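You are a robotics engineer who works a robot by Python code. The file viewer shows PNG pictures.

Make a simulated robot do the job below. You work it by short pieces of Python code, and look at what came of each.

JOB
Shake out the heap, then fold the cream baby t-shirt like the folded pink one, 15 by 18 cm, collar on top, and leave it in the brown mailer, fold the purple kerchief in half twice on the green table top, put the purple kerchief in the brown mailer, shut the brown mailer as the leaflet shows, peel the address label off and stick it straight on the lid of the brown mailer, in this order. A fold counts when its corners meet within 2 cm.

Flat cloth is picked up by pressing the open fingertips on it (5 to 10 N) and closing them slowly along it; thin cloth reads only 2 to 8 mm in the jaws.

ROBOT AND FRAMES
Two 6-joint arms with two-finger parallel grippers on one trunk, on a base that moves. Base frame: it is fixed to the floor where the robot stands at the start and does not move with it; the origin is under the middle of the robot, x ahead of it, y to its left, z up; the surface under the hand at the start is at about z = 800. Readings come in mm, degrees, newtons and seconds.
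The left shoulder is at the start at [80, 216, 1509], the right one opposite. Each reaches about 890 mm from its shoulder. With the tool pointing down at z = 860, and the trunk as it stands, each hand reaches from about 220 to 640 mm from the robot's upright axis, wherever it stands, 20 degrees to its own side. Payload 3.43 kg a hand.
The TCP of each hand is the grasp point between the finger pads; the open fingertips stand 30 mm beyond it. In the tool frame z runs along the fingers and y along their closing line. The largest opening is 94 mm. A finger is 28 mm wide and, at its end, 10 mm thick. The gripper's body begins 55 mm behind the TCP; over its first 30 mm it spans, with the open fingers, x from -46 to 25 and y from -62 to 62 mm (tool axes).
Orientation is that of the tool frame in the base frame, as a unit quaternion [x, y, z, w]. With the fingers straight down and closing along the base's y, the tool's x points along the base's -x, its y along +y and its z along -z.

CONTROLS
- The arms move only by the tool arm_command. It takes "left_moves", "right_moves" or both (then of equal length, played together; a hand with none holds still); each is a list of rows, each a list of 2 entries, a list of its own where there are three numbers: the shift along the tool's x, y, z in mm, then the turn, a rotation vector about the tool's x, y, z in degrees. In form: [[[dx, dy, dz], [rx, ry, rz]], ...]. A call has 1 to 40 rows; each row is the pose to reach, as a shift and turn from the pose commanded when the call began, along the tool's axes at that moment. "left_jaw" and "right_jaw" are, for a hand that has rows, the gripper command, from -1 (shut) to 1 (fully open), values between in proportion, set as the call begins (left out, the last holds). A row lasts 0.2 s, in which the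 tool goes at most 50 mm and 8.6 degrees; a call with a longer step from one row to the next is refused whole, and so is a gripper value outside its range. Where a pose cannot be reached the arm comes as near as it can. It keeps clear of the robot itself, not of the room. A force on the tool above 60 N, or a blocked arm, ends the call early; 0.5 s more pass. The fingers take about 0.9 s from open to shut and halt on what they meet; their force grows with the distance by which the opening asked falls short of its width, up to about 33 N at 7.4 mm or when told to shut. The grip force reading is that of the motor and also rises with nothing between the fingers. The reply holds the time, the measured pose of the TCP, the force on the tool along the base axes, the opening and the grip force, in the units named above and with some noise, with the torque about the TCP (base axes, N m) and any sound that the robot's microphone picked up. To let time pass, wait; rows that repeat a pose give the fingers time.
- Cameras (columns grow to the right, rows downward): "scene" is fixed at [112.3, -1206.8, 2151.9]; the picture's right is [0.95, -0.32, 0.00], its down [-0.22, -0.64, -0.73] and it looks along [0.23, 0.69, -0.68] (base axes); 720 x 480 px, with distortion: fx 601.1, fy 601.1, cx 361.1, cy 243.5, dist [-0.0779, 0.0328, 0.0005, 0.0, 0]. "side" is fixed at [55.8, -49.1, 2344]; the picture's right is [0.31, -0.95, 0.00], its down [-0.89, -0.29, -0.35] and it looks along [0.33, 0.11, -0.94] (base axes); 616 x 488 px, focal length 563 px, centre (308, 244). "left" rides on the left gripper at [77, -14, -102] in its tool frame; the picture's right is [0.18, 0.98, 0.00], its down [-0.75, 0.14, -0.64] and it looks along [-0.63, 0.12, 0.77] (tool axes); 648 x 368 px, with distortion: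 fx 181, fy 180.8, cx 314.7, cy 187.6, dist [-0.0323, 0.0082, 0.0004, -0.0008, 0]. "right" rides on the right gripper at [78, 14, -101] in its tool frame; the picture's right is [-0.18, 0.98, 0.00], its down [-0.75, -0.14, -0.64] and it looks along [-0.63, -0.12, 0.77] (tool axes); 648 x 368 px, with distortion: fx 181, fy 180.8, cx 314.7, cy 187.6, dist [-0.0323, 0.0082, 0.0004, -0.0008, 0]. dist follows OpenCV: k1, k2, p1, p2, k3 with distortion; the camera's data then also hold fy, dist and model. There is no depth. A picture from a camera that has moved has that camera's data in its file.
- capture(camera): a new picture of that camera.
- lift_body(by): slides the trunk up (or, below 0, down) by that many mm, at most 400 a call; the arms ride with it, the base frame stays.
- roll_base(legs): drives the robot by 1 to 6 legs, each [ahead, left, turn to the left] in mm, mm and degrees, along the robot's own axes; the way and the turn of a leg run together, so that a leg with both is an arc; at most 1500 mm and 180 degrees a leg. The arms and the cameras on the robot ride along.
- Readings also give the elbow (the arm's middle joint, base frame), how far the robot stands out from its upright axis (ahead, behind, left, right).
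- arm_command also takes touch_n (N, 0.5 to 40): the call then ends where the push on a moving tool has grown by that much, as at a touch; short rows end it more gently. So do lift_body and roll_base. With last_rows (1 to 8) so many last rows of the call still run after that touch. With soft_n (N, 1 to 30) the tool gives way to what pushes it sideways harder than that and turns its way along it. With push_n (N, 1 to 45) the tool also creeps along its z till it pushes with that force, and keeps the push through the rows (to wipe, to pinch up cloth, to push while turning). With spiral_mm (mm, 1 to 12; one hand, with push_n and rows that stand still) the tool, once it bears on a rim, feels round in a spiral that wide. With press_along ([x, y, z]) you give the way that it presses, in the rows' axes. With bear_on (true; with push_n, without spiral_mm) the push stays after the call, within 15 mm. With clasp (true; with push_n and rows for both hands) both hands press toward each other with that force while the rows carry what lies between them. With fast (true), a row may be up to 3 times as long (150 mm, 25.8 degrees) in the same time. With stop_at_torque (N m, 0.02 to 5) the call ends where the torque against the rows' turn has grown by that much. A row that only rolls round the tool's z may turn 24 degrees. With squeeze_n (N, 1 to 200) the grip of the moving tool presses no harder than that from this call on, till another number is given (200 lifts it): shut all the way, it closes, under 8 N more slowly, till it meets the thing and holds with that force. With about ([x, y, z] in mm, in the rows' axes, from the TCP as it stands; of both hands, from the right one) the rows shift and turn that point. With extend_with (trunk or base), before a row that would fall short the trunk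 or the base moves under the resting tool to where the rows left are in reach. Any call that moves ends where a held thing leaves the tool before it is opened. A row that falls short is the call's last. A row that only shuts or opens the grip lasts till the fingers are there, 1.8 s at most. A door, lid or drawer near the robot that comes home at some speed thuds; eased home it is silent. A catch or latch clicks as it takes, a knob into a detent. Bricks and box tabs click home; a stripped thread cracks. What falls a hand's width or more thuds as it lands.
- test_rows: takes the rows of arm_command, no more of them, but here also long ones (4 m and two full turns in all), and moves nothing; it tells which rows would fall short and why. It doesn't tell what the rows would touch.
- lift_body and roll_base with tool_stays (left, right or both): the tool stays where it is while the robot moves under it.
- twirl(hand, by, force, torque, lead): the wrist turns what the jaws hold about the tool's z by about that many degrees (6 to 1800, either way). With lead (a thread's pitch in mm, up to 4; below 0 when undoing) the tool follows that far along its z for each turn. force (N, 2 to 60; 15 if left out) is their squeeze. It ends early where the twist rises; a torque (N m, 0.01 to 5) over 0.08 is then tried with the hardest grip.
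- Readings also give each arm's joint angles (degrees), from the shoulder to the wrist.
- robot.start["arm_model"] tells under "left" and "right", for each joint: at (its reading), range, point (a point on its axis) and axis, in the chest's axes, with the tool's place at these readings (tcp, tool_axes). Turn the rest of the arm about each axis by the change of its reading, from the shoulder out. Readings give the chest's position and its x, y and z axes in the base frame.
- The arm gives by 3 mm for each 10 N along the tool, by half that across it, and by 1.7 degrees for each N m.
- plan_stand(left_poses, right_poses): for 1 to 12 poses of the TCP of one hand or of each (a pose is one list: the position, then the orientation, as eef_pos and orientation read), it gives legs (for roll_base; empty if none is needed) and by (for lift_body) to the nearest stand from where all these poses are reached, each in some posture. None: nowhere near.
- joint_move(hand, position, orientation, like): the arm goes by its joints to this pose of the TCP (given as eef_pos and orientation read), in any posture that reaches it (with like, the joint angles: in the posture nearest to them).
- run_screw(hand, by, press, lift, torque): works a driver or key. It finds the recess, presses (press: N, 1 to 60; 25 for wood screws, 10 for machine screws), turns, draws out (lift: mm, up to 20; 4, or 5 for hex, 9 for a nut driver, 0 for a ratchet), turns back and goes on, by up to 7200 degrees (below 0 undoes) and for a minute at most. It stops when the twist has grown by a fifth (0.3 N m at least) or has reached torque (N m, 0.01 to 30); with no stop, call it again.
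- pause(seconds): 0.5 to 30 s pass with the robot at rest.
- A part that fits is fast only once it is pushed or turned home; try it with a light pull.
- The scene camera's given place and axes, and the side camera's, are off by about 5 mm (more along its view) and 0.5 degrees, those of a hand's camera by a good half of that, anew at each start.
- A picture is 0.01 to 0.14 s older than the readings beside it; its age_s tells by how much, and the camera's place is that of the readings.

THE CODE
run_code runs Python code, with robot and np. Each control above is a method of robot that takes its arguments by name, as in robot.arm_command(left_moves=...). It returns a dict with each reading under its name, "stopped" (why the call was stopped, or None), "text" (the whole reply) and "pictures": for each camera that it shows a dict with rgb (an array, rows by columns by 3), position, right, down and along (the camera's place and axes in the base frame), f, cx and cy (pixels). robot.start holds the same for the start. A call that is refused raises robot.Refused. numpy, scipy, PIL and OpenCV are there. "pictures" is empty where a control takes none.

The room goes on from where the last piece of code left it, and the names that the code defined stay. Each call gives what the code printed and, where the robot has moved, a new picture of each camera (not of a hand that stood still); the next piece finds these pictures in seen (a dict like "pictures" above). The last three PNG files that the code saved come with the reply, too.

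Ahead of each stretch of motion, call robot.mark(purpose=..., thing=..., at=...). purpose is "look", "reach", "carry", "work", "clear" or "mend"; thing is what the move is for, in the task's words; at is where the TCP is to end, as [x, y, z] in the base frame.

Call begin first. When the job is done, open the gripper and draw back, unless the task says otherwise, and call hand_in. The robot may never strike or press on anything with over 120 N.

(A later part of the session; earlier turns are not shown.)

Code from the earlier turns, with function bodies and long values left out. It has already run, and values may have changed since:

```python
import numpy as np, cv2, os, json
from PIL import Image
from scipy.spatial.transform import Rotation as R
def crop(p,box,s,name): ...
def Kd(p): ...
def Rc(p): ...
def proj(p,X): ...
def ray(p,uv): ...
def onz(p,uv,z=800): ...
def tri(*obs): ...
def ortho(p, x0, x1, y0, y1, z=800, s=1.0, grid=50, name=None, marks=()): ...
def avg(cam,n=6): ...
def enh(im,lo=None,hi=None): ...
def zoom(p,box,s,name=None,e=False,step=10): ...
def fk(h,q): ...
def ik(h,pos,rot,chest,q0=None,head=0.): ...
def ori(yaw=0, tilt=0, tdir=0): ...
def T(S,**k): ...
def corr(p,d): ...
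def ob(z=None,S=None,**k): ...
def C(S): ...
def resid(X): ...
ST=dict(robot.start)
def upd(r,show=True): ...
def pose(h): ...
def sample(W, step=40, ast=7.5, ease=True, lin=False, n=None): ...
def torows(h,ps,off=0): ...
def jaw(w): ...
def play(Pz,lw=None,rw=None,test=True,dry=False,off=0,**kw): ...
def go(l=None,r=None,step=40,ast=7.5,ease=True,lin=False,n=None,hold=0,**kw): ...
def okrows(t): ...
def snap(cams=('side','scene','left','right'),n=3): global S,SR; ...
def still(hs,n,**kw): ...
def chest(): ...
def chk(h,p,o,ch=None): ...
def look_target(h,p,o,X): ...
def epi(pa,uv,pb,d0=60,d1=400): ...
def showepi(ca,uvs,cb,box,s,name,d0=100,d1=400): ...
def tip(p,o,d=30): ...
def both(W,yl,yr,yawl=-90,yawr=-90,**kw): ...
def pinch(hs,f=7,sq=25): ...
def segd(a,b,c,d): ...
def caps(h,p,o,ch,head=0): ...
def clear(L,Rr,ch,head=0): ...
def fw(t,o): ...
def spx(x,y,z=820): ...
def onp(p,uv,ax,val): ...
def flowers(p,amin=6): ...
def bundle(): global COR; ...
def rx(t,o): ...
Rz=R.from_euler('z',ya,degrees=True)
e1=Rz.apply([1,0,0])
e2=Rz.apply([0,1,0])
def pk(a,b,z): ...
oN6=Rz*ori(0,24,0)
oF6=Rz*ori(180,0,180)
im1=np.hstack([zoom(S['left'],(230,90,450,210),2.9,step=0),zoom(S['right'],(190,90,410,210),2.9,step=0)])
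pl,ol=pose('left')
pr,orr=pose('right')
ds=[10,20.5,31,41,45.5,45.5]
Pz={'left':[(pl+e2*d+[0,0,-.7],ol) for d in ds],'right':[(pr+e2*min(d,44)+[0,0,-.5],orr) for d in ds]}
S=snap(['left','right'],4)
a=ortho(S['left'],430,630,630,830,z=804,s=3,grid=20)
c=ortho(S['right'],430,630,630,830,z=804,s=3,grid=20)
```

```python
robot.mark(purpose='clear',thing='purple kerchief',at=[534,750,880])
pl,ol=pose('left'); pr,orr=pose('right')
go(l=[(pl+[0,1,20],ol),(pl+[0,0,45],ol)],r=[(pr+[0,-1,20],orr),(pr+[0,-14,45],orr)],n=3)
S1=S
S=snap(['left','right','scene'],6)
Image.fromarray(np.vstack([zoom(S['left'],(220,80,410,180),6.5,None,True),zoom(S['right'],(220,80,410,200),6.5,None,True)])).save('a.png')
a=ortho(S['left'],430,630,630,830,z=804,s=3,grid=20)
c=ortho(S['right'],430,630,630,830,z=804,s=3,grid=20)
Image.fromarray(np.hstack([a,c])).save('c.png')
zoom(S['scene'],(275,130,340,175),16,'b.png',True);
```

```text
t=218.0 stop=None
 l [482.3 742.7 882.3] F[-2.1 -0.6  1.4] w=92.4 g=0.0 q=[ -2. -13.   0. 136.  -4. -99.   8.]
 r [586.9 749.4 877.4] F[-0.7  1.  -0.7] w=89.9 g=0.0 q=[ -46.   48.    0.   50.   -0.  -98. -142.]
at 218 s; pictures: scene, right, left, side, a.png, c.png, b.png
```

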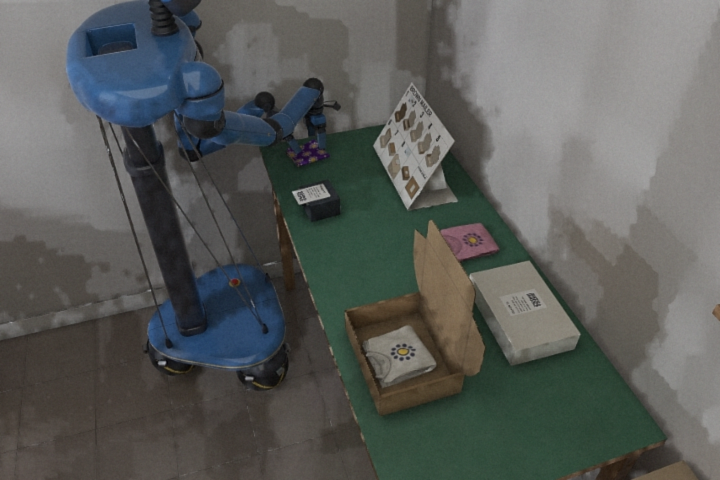

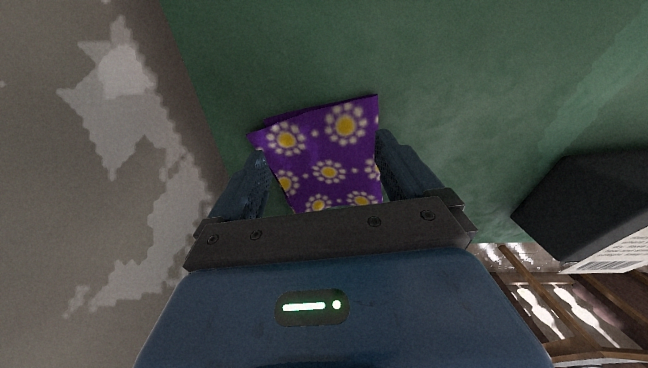

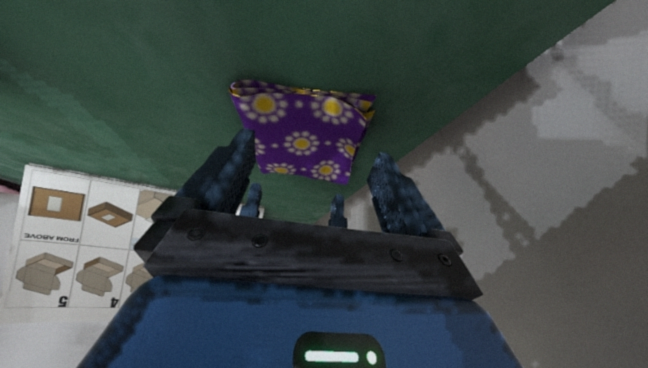

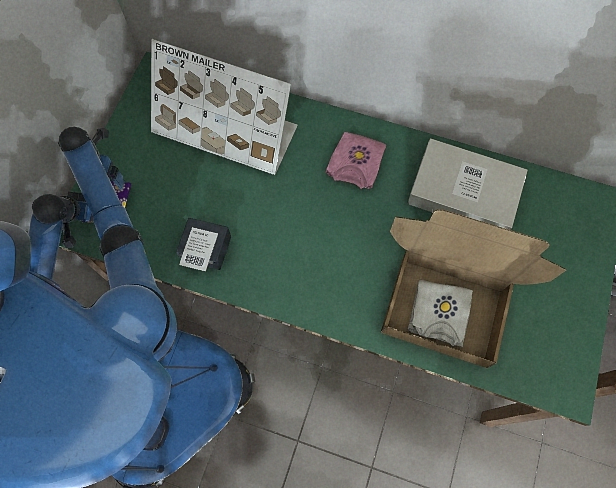

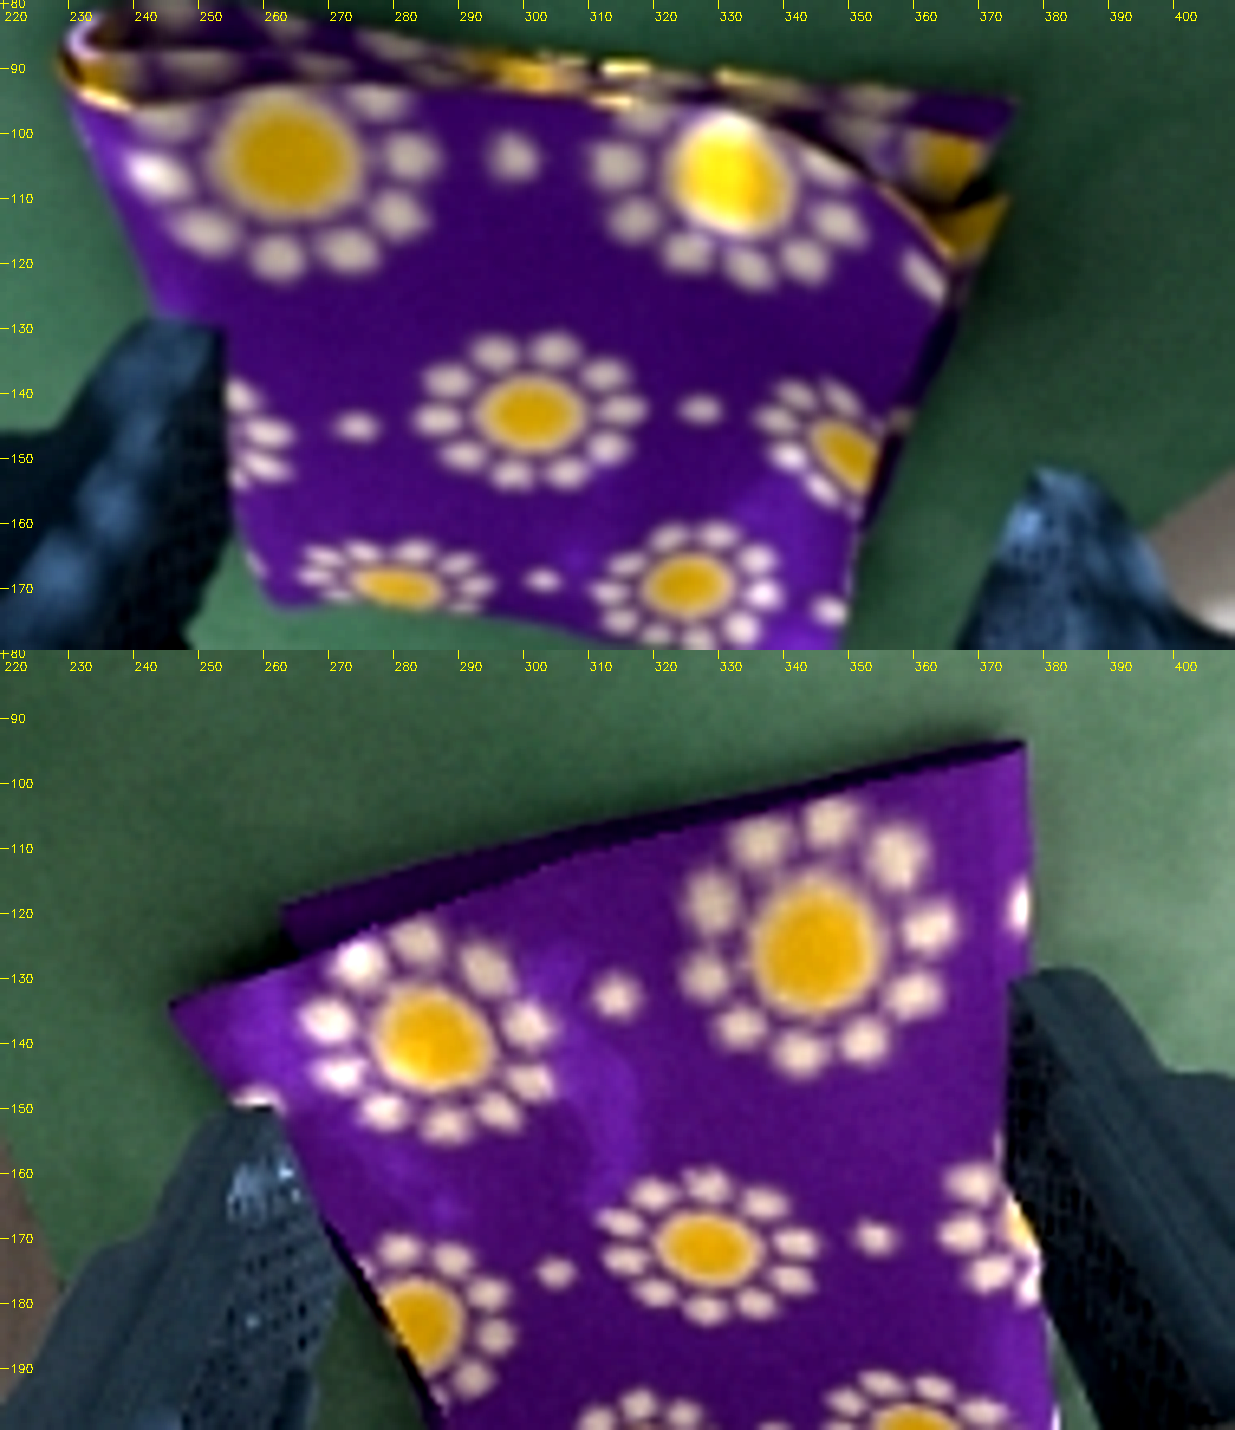

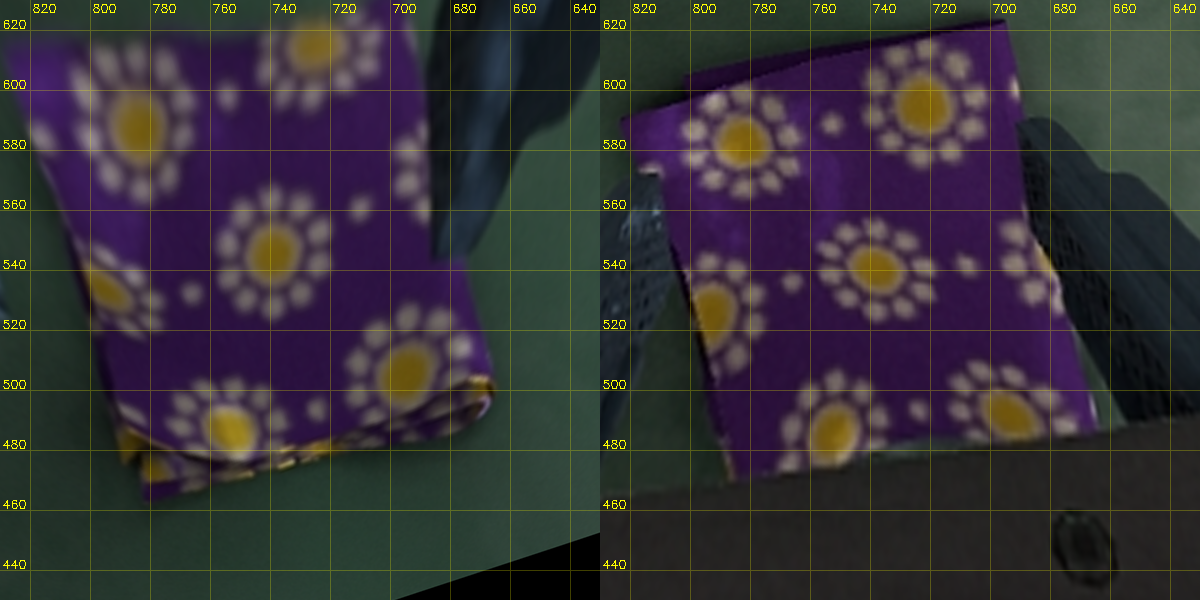

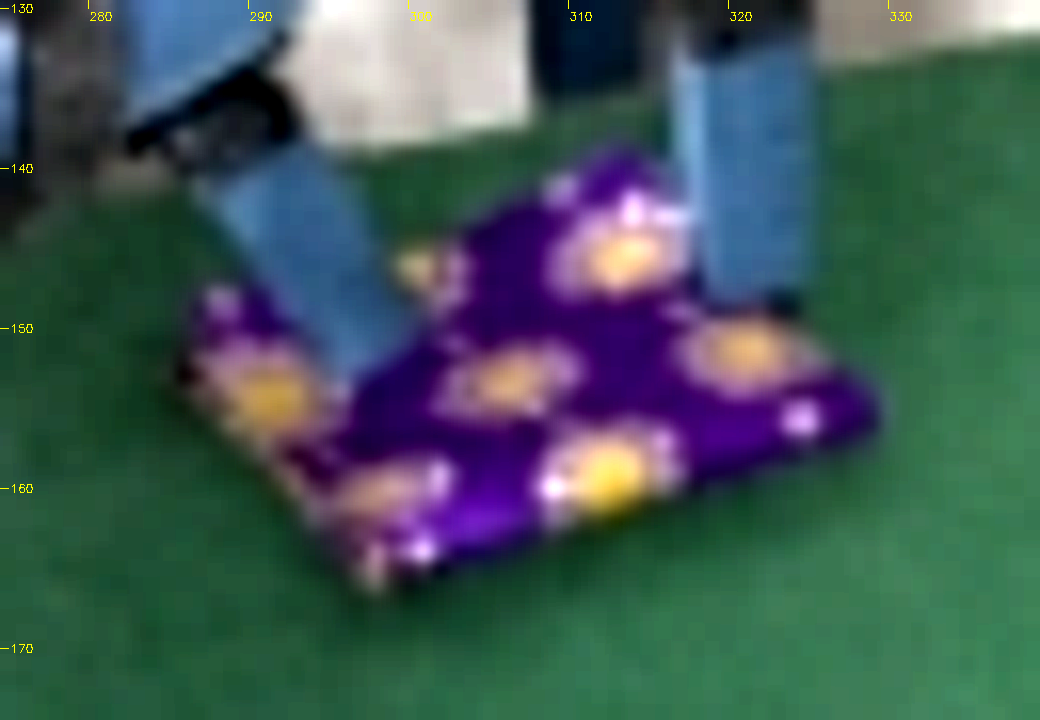

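```python
Image.fromarray(np.vstack([zoom(S['left'],(320,80,400,200),6,None,True)[:,:480],]) ).save('a.png')
zoom(S['right'],(235,110,335,225),8,'b.png',True)
print('top near',T(S,left=(366,119),scene=(287.3,146.5)))
print('top far',T(S,right=(245.5,134),scene=(313.6,138.3)),T(S,right=(245.5,134),left=(348,185)))
print('bottom near',onz(S['left'],np.array([376,95.]),801),'low far',onz(S['right'],np.array([263,119.]),803))
print('flowers',T(S,left=(331.5,107),right=(318.5,206)),T(S,left=(301,143),right=(328,171.5)),T(S,left=(325,169),right=(286,139.5)),T(S,left=(280.5,170),right=(344.5,126)),T(S,left=(264,104),right=(360,202)))
```

```text
top near (array([474.6, 778.8, 824.5]), [4.0, 0.8])
top far (array([594.9, 818.8, 815.4]), [0.4, 0.1]) (array([594.6, 820.5, 815.5]), [2.1, 1.3])
bottom near [464.21719216 783.33229671 801.        ] low far [604.62352798 802.25626153 803.        ]
flowers (array([485. , 751.7, 805.7]), [0.5, 0.3]) (array([542.1, 738.5, 806. ]), [0.2, 0.2]) (array([583.5, 782.2, 805.5]), [0.1, 0.2]) (array([598.5, 723.8, 813.5]), [0.2, 0.2]) (array([496.9, 696.7, 812.4]), [0.7, 0.4])
at 218 s; pictures: a.png, b.png
```

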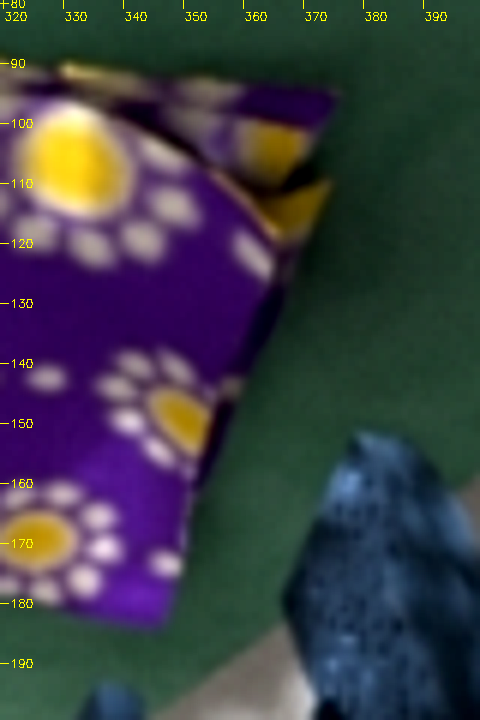

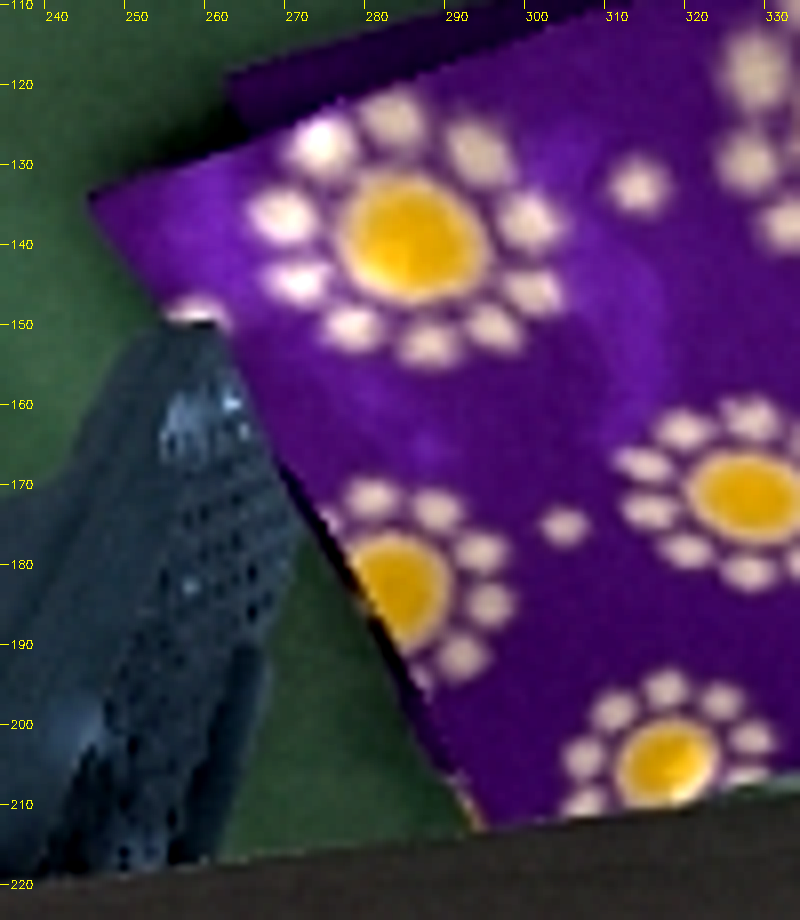

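```python
BL=np.array([464.2,783.3,0])
oN7=Rz*ori(0,15,0)
print(clear(tip(pk(20,-49,808),oN7),tip(pk(120,-47,804),oF6),chest()),clear(tip(pk(20,-53,808),oN7),tip(pk(122,-58,804),oF6),chest()))
robot.mark(purpose='work',thing='purple kerchief',at=[536,743,835])
go(l=[tip(pk(19,-49,835),oN7),tip(pk(19,-49,809.5),oN7)],r=[tip(pk(120,-47,832),oF6),tip(pk(120,-47,805.5),oF6)],lw=72,rw=72,n=4)
pl,ol=pose('left'); pr,orr=pose('right')
fr=[0,0,0,.3,.65,1,1]
Pz={'left':[(pl-e2*4*f,ol) for f in fr],'right':[(pr+(e1*2-e2*11)*f,orr) for f in fr]}
play(Pz,push_n=6)
pl,ol=pose('left'); pr,orr=pose('right')
robot.mark(purpose='clear',thing='purple kerchief',at=[536,735,880])
go(l=[(pl+[0,0,42],ol)],r=[(pr+[0,0,42],orr)],n=2)
S=snap(['left','right','scene'],6)
Image.fromarray(np.vstack([zoom(S['left'],(225,80,415,190),6.5,None,True),zoom(S['right'],(220,85,410,215),6.5,None,True)])).save('a.png')
a=ortho(S['left'],430,630,630,830,z=804,s=3,grid=20)
c=ortho(S['right'],430,630,630,830,z=804,s=3,grid=20)
Image.fromarray(np.hstack([a,c])).save('c.png')
zoom(S['scene'],(275,130,340,175),16,'b.png',True);
```

```text
clr 18 (1, 1) err 0/0 j4 127/36 clr 21 (1, 1) err 0/0 j4 127/40
t=219.2 stop=None
 l [482.6 736.2 839. ] F[ 1.  -1.6  0.8] w=72.4 g=0.0 q=[  -2.  -10.    0.  127.   -3. -102.    9.]
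 r [589.7 752.6 835.7] F[-0.3  0.5  0.4] w=72.1 g=0.0 q=[ -46.   50.    0.   38.    0.  -89. -142.]
t=220.9 stop=None
 l [483.6 732.6 834.7] F[0.2 0.2 4.4] w=71.8 g=0.5 q=[  -3.  -10.    0.  126.   -3. -101.   10.]
 r [593.  743.7 832.8] F[-3.2  2.3  7.1] w=71.8 g=0.1 q=[ -45.   49.    0.   40.    0.  -89. -143.]
t=221.8 stop=None
 l [483.8 732.2 875.1] F[-0.4  0.2  0.5] w=71.8 g=0.0 q=[  -3.   -8.    0.  132.   -3. -110.    9.]
 r [593.3 742.3 871.5] F[-1.5  0.2 -1.1] w=72.1 g=0.0 q=[ -45.   48.    0.   49.    0.  -97. -143.]
at 222 s; pictures: scene, right, left, side, a.png, c.png, b.png
```

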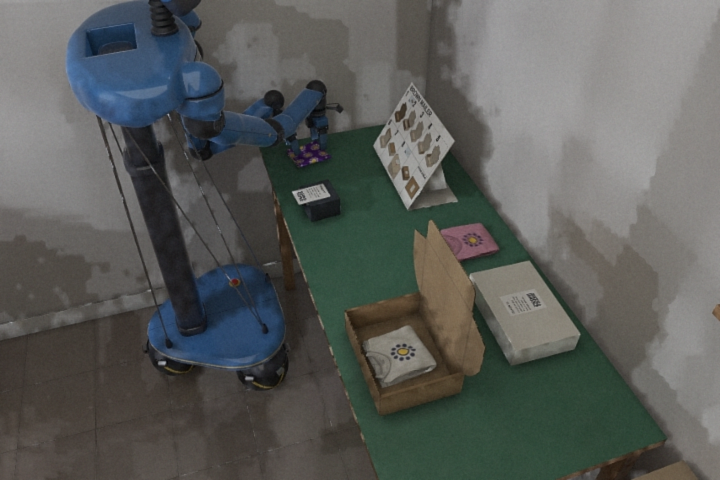

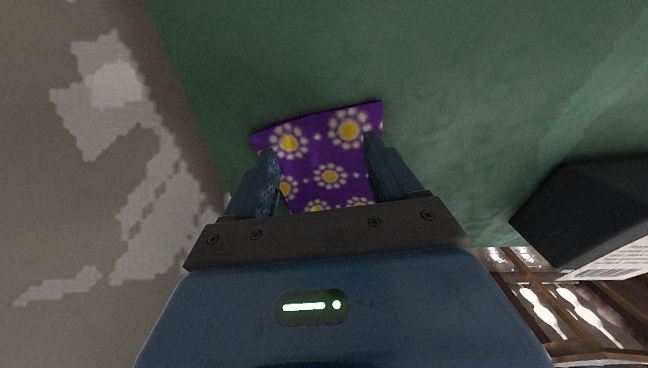

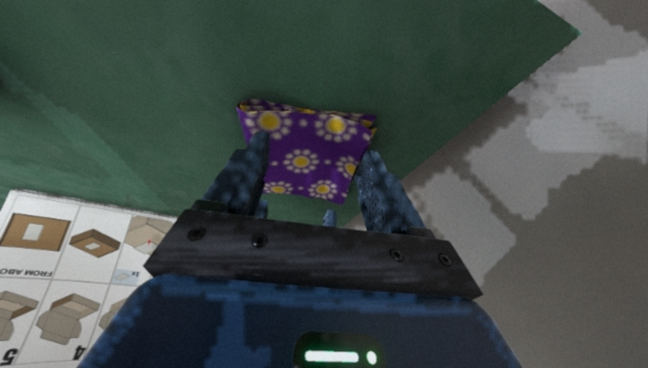

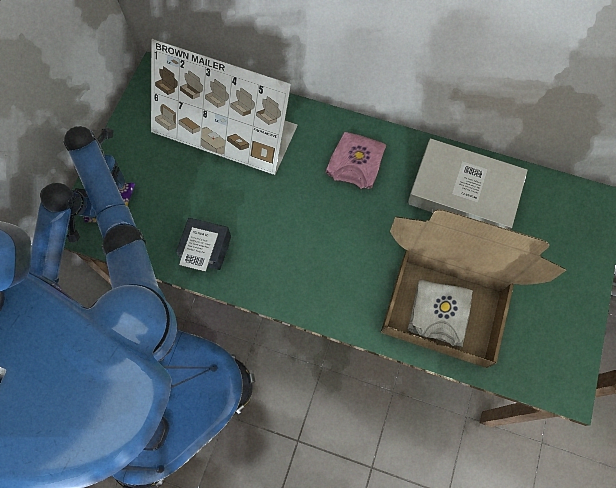

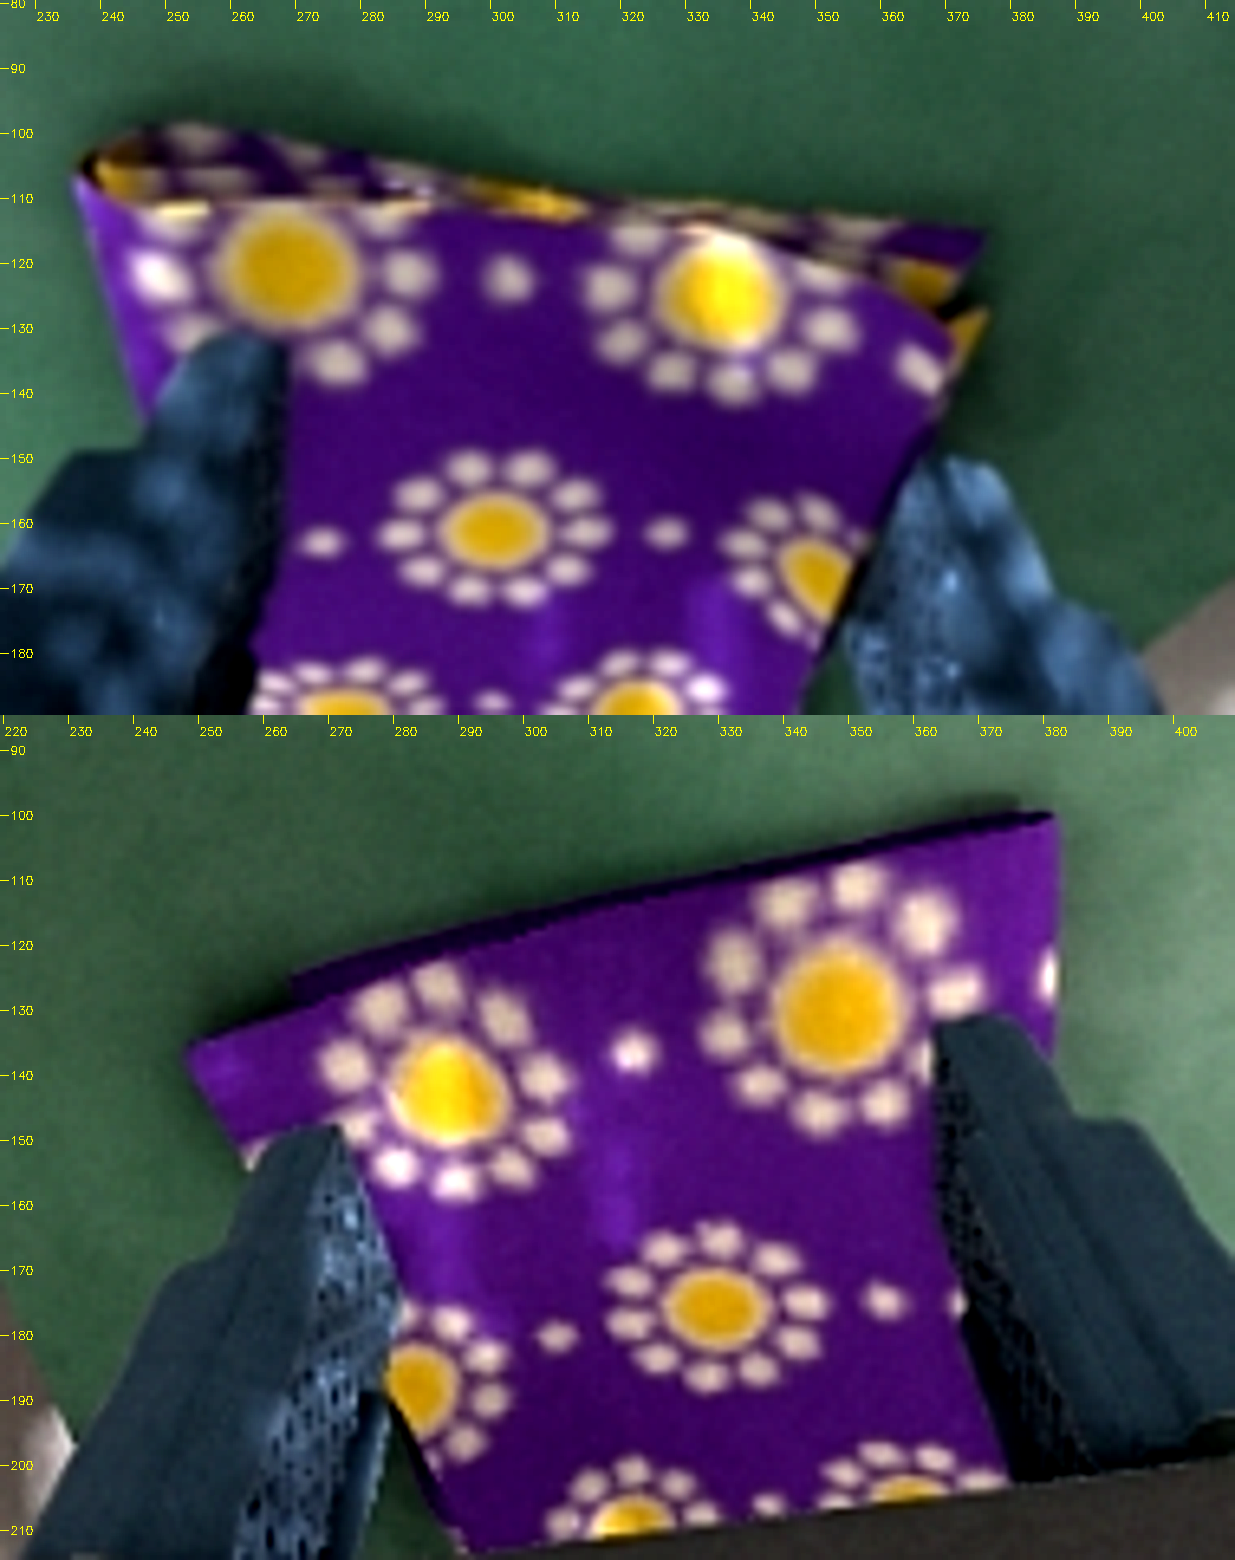

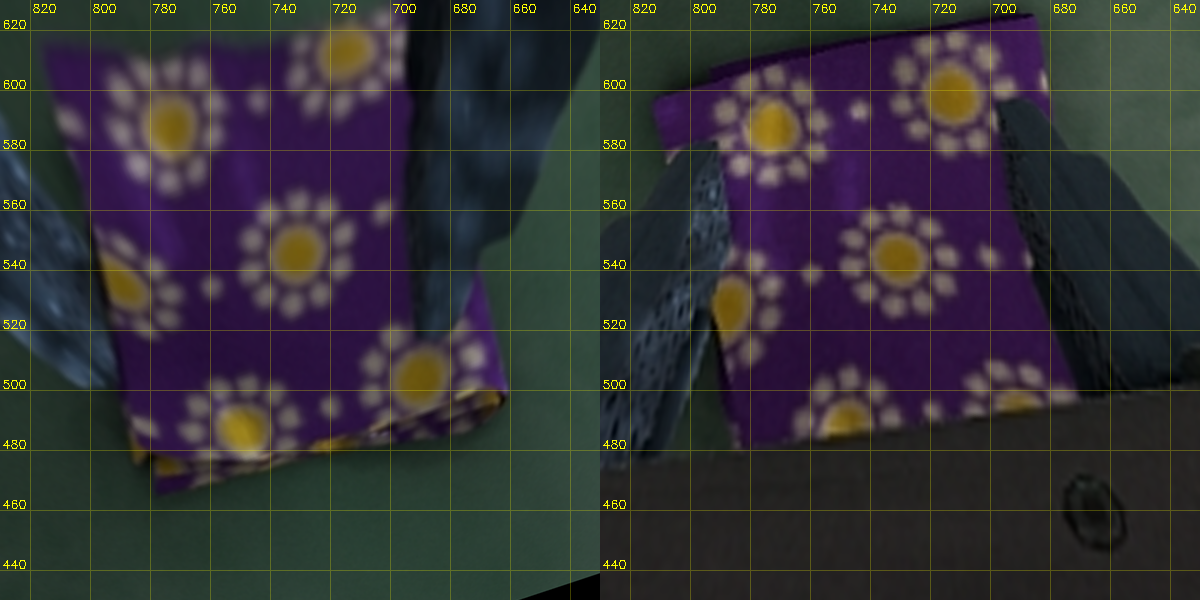

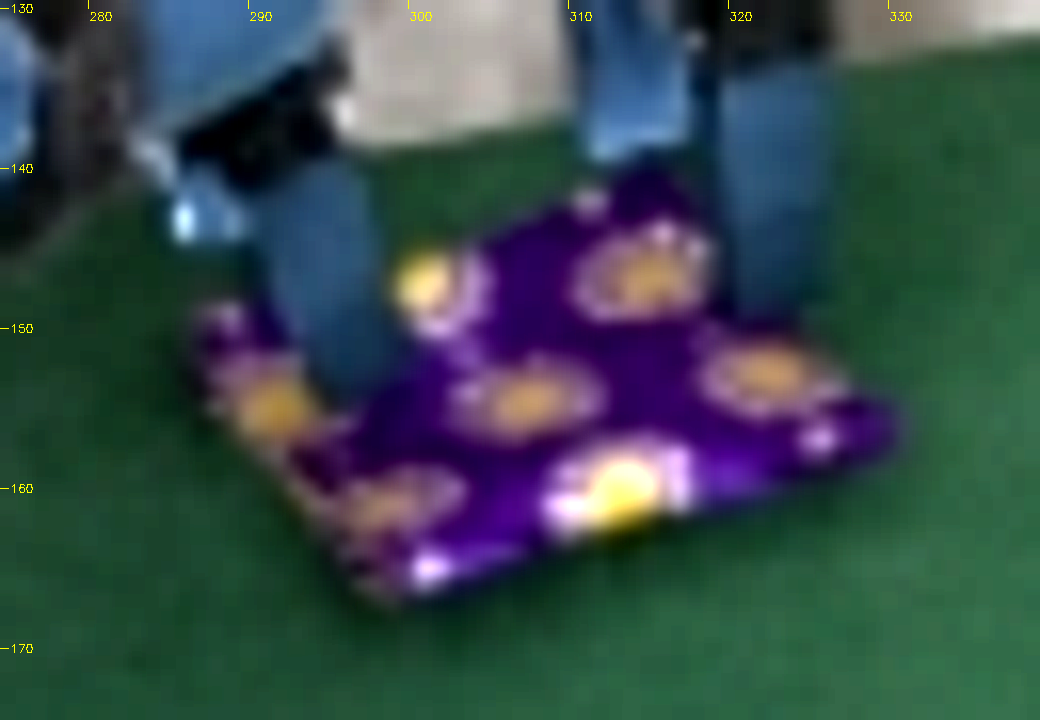

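```python
zoom(S['left'],(315,100,395,215),8,'a.png',True)
print('top far',T(S,right=(248.3,135.5),left=(342.5,204)),T(S,right=(248.3,135.5),scene=(315.5,139.7)))
for z in (801,803,805): print('low far',onz(S['right'],np.array([264.5,125.]),z))
print('top near',T(S,left=(370.5,129.5),scene=(287.3,148.3)),T(S,left=(370.5,129.5),right=(292,216)),'bottom near',onz(S['left'],np.array([376.5,115.]),801),'inner',onz(S['left'],np.array([376.5,127.]),812),'2nd',onz(S['left'],np.array([372,121.]),803))
print('crease near',onz(S['left'],np.array([236,106.]),808),'crease far',onz(S['right'],np.array([382,99.5]),806))
print('dots',T(S,left=(364,136.5),scene=(288.7,149.2)))
```

```text
top far (array([600.8, 809.1, 812.6]), [0.7, 0.5]) (array([600.4, 808.8, 813.2]), [1.0, 0.2])
low far [606.01627628 794.26178398 801.        ]
low far [606.75224761 793.65372122 803.        ]
low far [607.48821894 793.04565846 805.        ]
top near (array([472.9, 774.5, 819.8]), [3.3, 0.7]) (array([478.4, 781.7, 805.9]), [1.4, 0.9]) bottom near [466.08853868 779.45574697 801.        ] inner [470.5303554  780.47618311 812.        ] 2nd [471.64787806 778.10919923 803.        ]
crease near [495.2698506  662.08214056 808.        ] crease far [626.01136227 685.88986397 806.        ]
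dots (array([479.7, 772.9, 817.5]), [0.0, 0.0])
at 222 s; pictures: a.png
```

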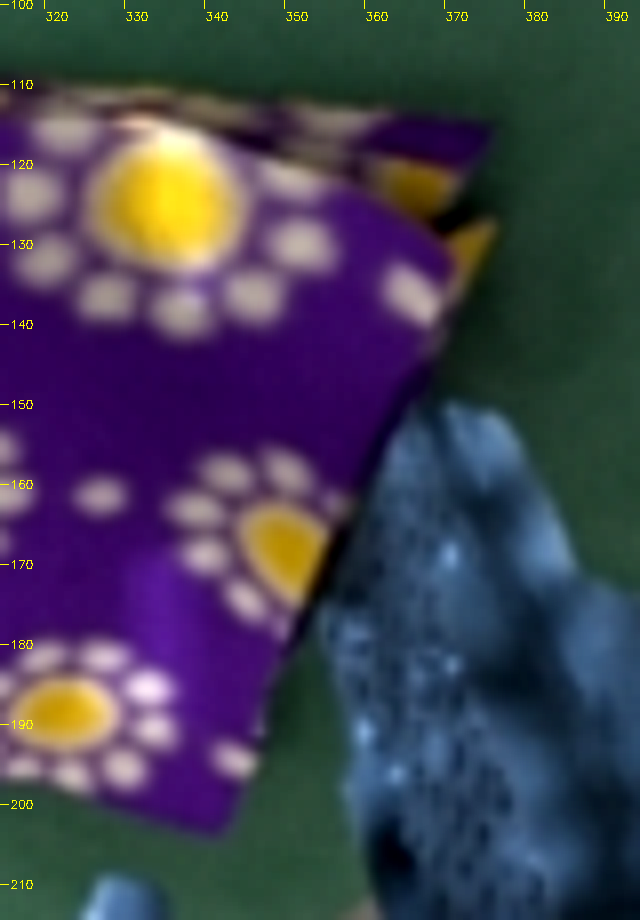

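```python
BL=np.array([466.1,779.5,0])
oP=Rz*ori(0,3,0)
Wl=[tip(pk(17,-30,846),Rz*ori(0,10,0)),tip(pk(16,-21,838),Rz*ori(0,6,0)),tip(pk(16,-19,807),oP)]
Wr=[tip((575,660,880),ori(170,5,0)),tip((530,490,925),ori(125,18,0)),tip((490,330,935),ori(90,25,0))]
go(l=Wl,r=Wr,dry=True)
Pz=sample({'left':[pose('left')]+Wl,'right':[pose('right')]+Wr})
for a,b in zip(Pz['left'],Pz['right']): print(a[0].round(),b[0].round(),clear(a,b,chest()))
```

```text
15 rows left hand would fall short: row 10, 11, 12, 13 (row 10: joint 5 at its end (1 is at the shoulder); short by 3.0 mm and 3.0 degrees; another posture of the arm reaches the last pose; with extend_with the robot looks for a place from which the rows are in reach)
right hand would fall short: row 5, 6, 7, 8, 9, 10, 11, 12, 13, 14, 15 (row 5: joint 5 at its end (1 is at the shoulder); short by 30.0 mm and 7.0 degrees; the last pose is in reach with the trunk moved by 50.0 mm; with extend_with the robot looks for a place from which the rows are in reach)
[483. 737. 875.] [589. 726. 880.] clr 22 (3, 3) err 0/0 j4 132/58
[482. 746. 876.] [581. 693. 896.] clr 10 (3, 3) err 0/0 j4 131/72
[482. 751. 876.] [573. 662. 909.] clr 8 (3, 3) err 0/0 j4 130/82
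[482. 754. 875.] [565. 634. 919.] clr 17 (3, 3) err 2/0 j4 130/91
[482. 756. 875.] [557. 608. 927.] clr 34 (3, 3) err 3/8 j4 130/99
[482. 757. 874.] [549. 583. 935.] clr 55 (3, 3) err 5/13 j4 129/107
[482. 758. 872.] [541. 558. 942.] clr 79 (3, 3) err 6/16 j4 129/113
[482. 759. 871.] [534. 533. 948.] clr 104 (3, 3) err 7/18 j4 128/119
[482. 760. 869.] [525. 506. 952.] clr 131 (3, 3) err 7/18 j4 128/124
[482. 761. 867.] [517. 477. 955.] clr 162 (3, 3) err 8/17 j4 127/129
[482. 761. 863.] [508. 446. 957.] clr 196 (3, 3) err 8/15 j4 126/134
[482. 762. 857.] [500. 415. 959.] clr 233 (3, 3) err 6/12 j4 125/138
[482. 762. 849.] [491. 382. 961.] clr 271 (3, 3) err 4/8 j4 124/142
[483. 763. 841.] [482. 347. 962.] clr 311 (3, 3) err 1/4 j4 122/145
[483. 763. 837.] [477. 330. 962.] clr 321 (0, 0) err 0/2 j4 121/146
at 222 s; pictures: scene, side
```

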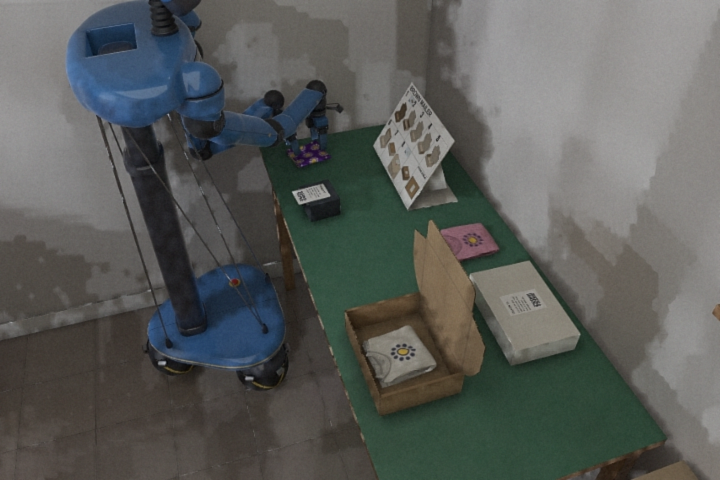

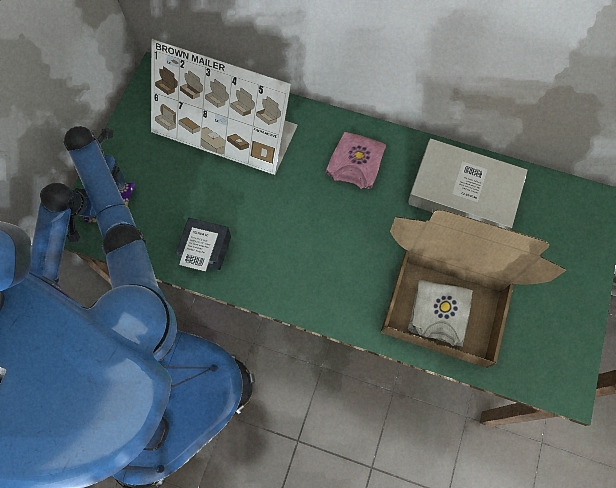

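```python
robot.mark(purpose='clear',thing='purple kerchief',at=[593,742,970])
upd(robot.lift_body(by=100))
oP=Rz*ori(0,2,0)
Wl=[tip(pk(17,-36,915),Rz*ori(0,15,0)),tip(pk(16,-21,850),Rz*ori(0,7,0)),tip(pk(16,-19,807),oP)]
Wr=[tip((600,650,945),ori(170,5,0)),tip((570,490,965),ori(125,20,0)),tip((530,330,980),ori(90,25,0))]
Pz=sample({'left':[pose('left')]+Wl,'right':[pose('right')]+Wr})
print([clear(a,b,chest()) for a,b in zip(Pz['left'],Pz['right'])][:6])
robot.mark(purpose='work',thing='purple kerchief',at=[483,763,834])
play(Pz,lw=10,rw=30)
still(['left'],14,push_n=9)
p,o=pose('left')
robot.mark(purpose='reach',thing='purple kerchief',at=[530,720,880])
go(l=[(p+[0,0,25],o),tip(pk(50,-62,852),Rz*ori(0,2,0))],lw=40,n=4)
S=snap(['left','scene','side'],6)
zoom(S['left'],(240,60,430,190),6.5,'a.png',True)
a=ortho(S['left'],430,650,630,830,z=804,s=3,grid=20)
c=ortho(S['side'],430,650,630,830,z=804,s=3,grid=20)
Image.fromarray(np.hstack([a,c])).save('c.png')
zoom(S['scene'],(275,130,340,175),16,'b.png',True);
```

```text
t=223.5 stop=None
 l [484.3 732.7 974.5] F[-0.8  0.1 -0.2] w=71.8 g=0.0 q=[  -3.   -7.    0.  132.   -3. -110.    9.]
 r [593.4 742.2 971.3] F[-1.1  1.6 -1.9] w=72.1 g=0.0 q=[ -45.   48.    0.   49.    0.  -97. -143.]
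['clr 29 (3, 3) err 0/0 j4 131/56', 'clr 31 (3, 3) err 0/0 j4 130/67', 'clr 39 (3, 3) err 0/0 j4 129/75', 'clr 50 (3, 3) err 0/0 j4 127/83', 'clr 65 (3, 3) err 0/0 j4 125/90', 'clr 83 (3, 3) err 0/0 j4 123/96']
t=226.9 stop=None
 l [483.7 762.1 837.8] F[ 1.  -0.3  1.4] w=9.1 g=0.2 q=[  4.  -6.   0. 106.  -0. -98.   4.]
 r [ 516.5  330.1 1009.1] F[-0.4  0.2  0.8] w=30.1 g=0.0 q=[  -5.   -6.    0.  135.   -2. -104.  -86.]
t=229.9 stop=None
 l [484.  762.2 833. ] F[-2.4 -0.9  7.2] w=9.1 g=0.2 q=[  4.  -6.   0. 105.  -0. -97.   4.]
 r [ 516.   330.4 1009.3] F[-1.4  0.   0.1] w=30.1 g=0.1 q=[  -5.   -6.    0.  135.   -3. -104.  -86.]
t=231.2 stop=None
 l [523.6 724.9 878.9] F[-0.7 -0.7  0.7] w=39.9 g=0.1 q=[  -2.    1.    0.  106.   -0. -105.   10.]
 r [ 516.9  330.7 1009.2] F[-1.   0.   0.7] w=30.1 g=0.0 q=[  -5.   -6.    0.  135.   -3. -104.  -86.]
at 231 s; pictures: scene, right, left, side, a.png, c.png, b.png
```

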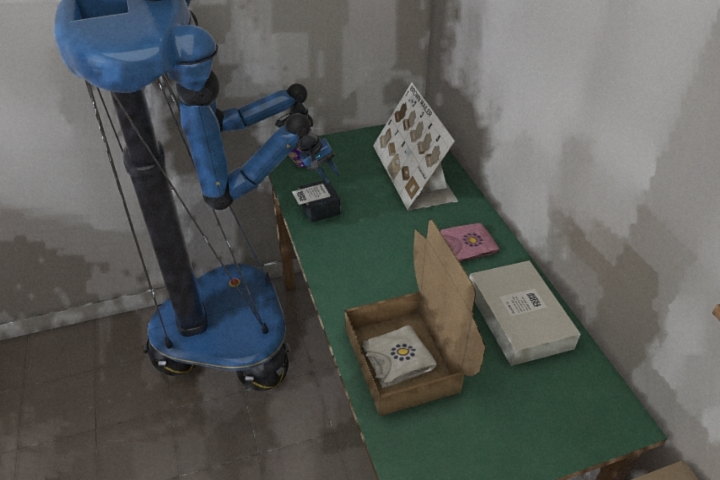

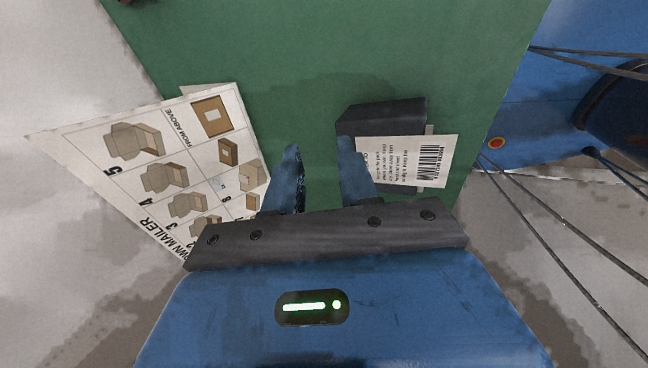

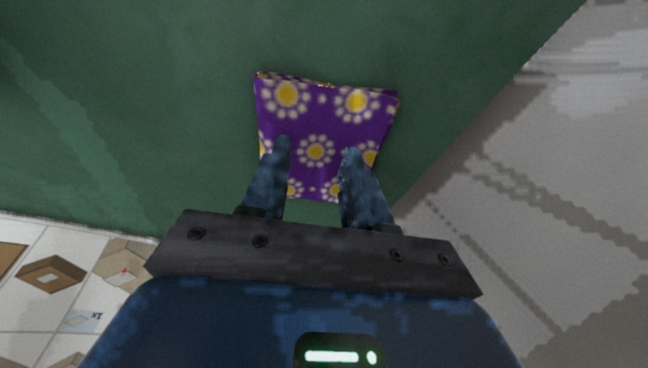

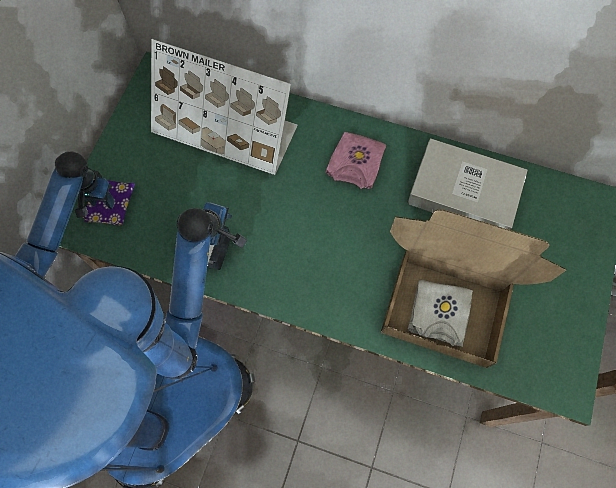

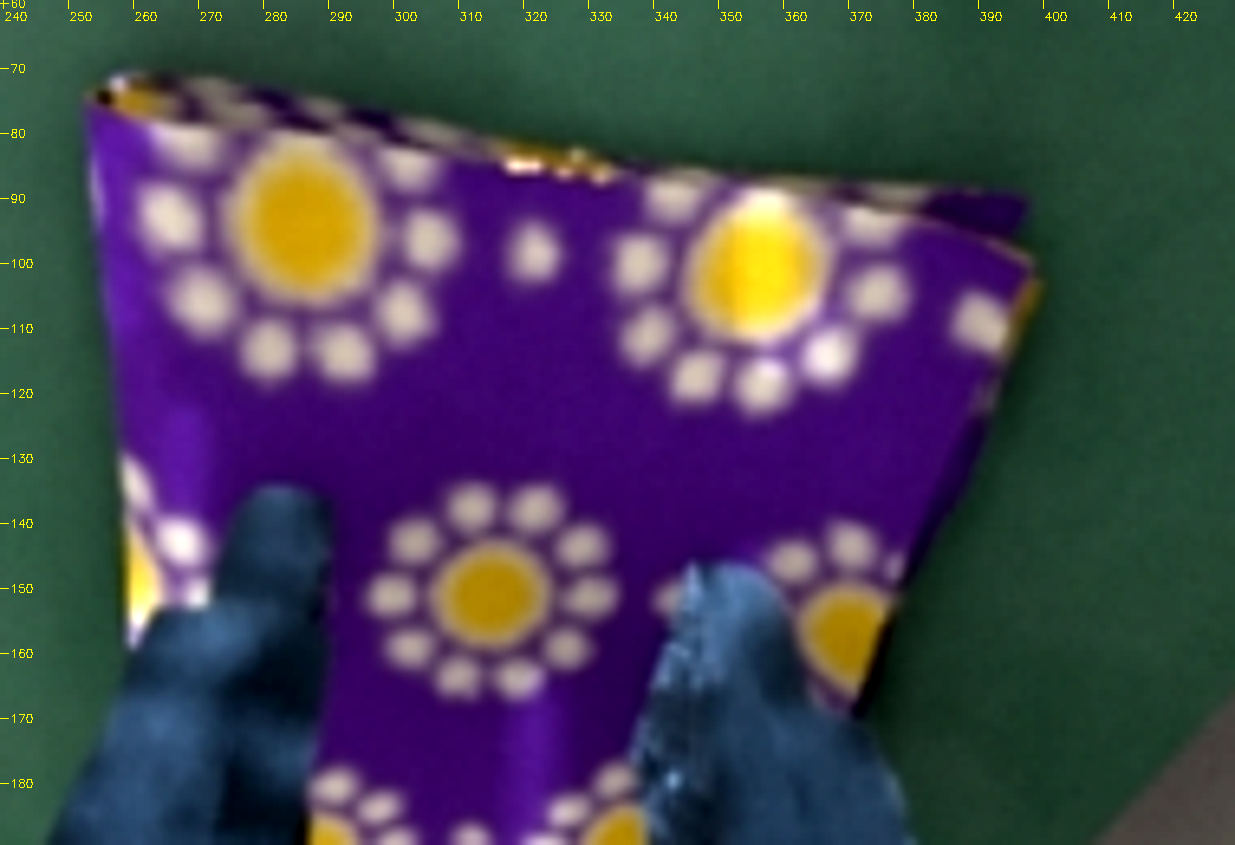

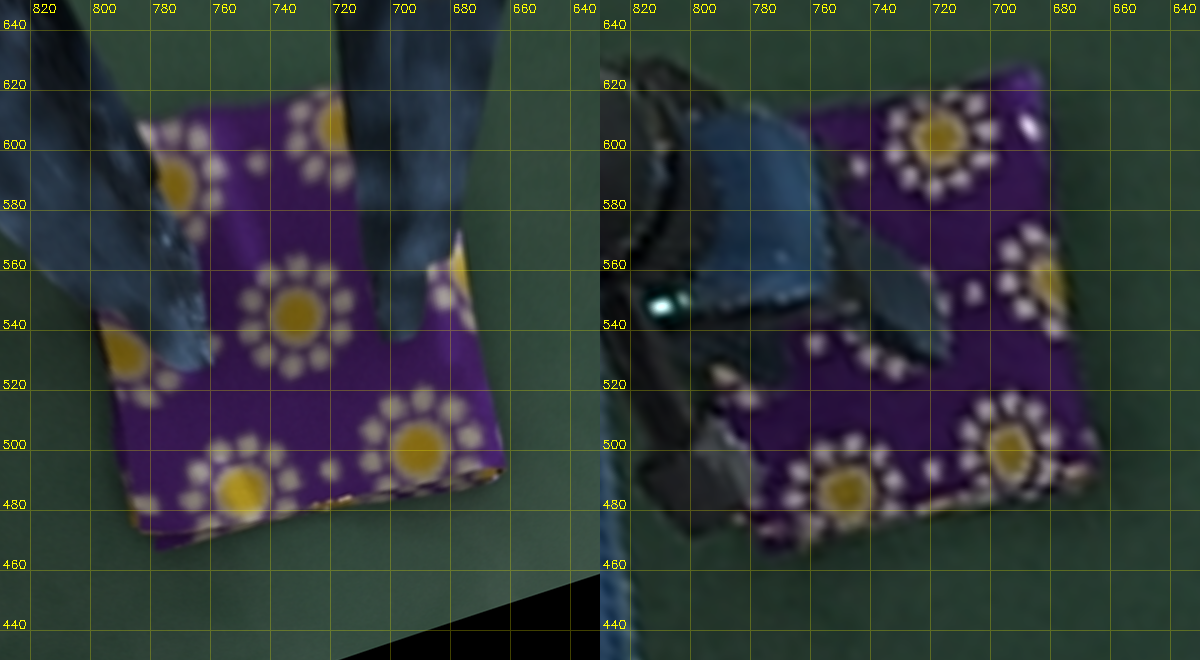

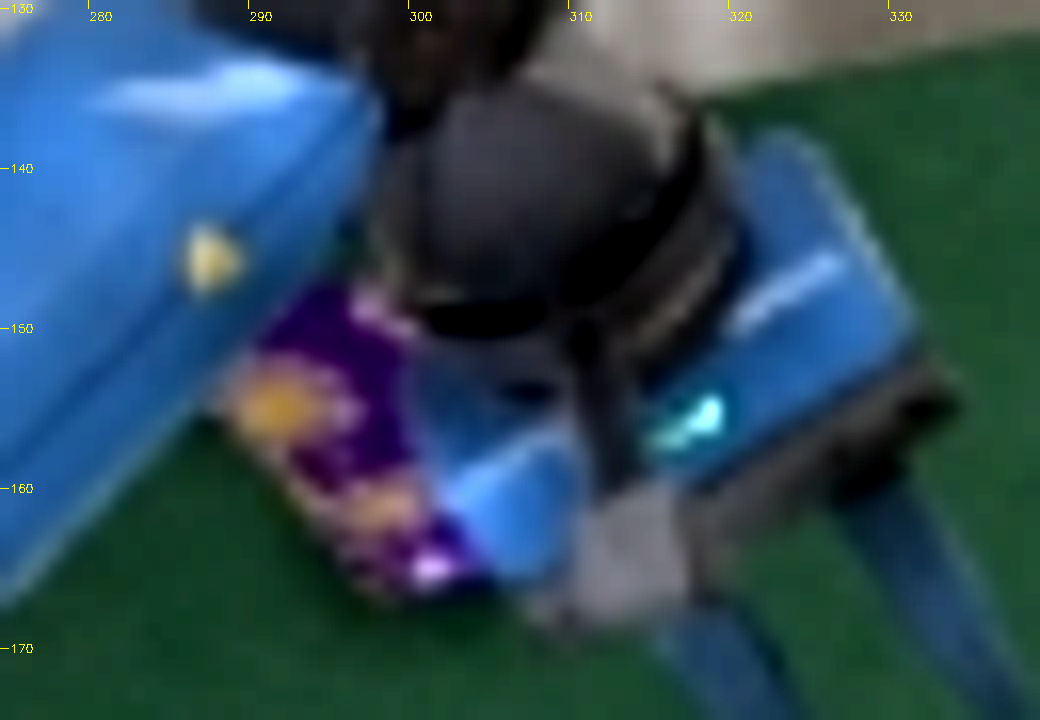

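```python
SLAB=snap(['right','side','scene'],6)
Rk=R.from_euler('z',8.8,degrees=True); k1=Rk.apply([1,0,0]); k2=Rk.apply([0,1,0])
oK=Rk*rx(2,ori(0,0,0))
cm=np.array([557,674.2,0])
robot.mark(purpose='reach',thing='purple kerchief',at=[554,691,835])
go(l=[tip(cm+k2*19+[0,0,830],oK),tip(cm+k2*17+[0,0,805.5],oK)],lw=42,n=4)
S=snap(['left'],3)
zoom(S['left'],(230,50,430,200),6,'a.png',True);
```

```text
t=232.3 stop=None
 l [554.5 690.4 835.2] F[0.  0.2 0.8] w=43.0 g=0.1 q=[ -8.   7.   0.  91.  -2. -98.  16.]
 r [ 516.8  330.8 1009.2] F[-1.1  0.6  0.3] w=30.1 g=0.1 q=[  -5.   -6.    0.  135.   -3. -104.  -86.]
at 232 s; pictures: scene, left, side, a.png
```

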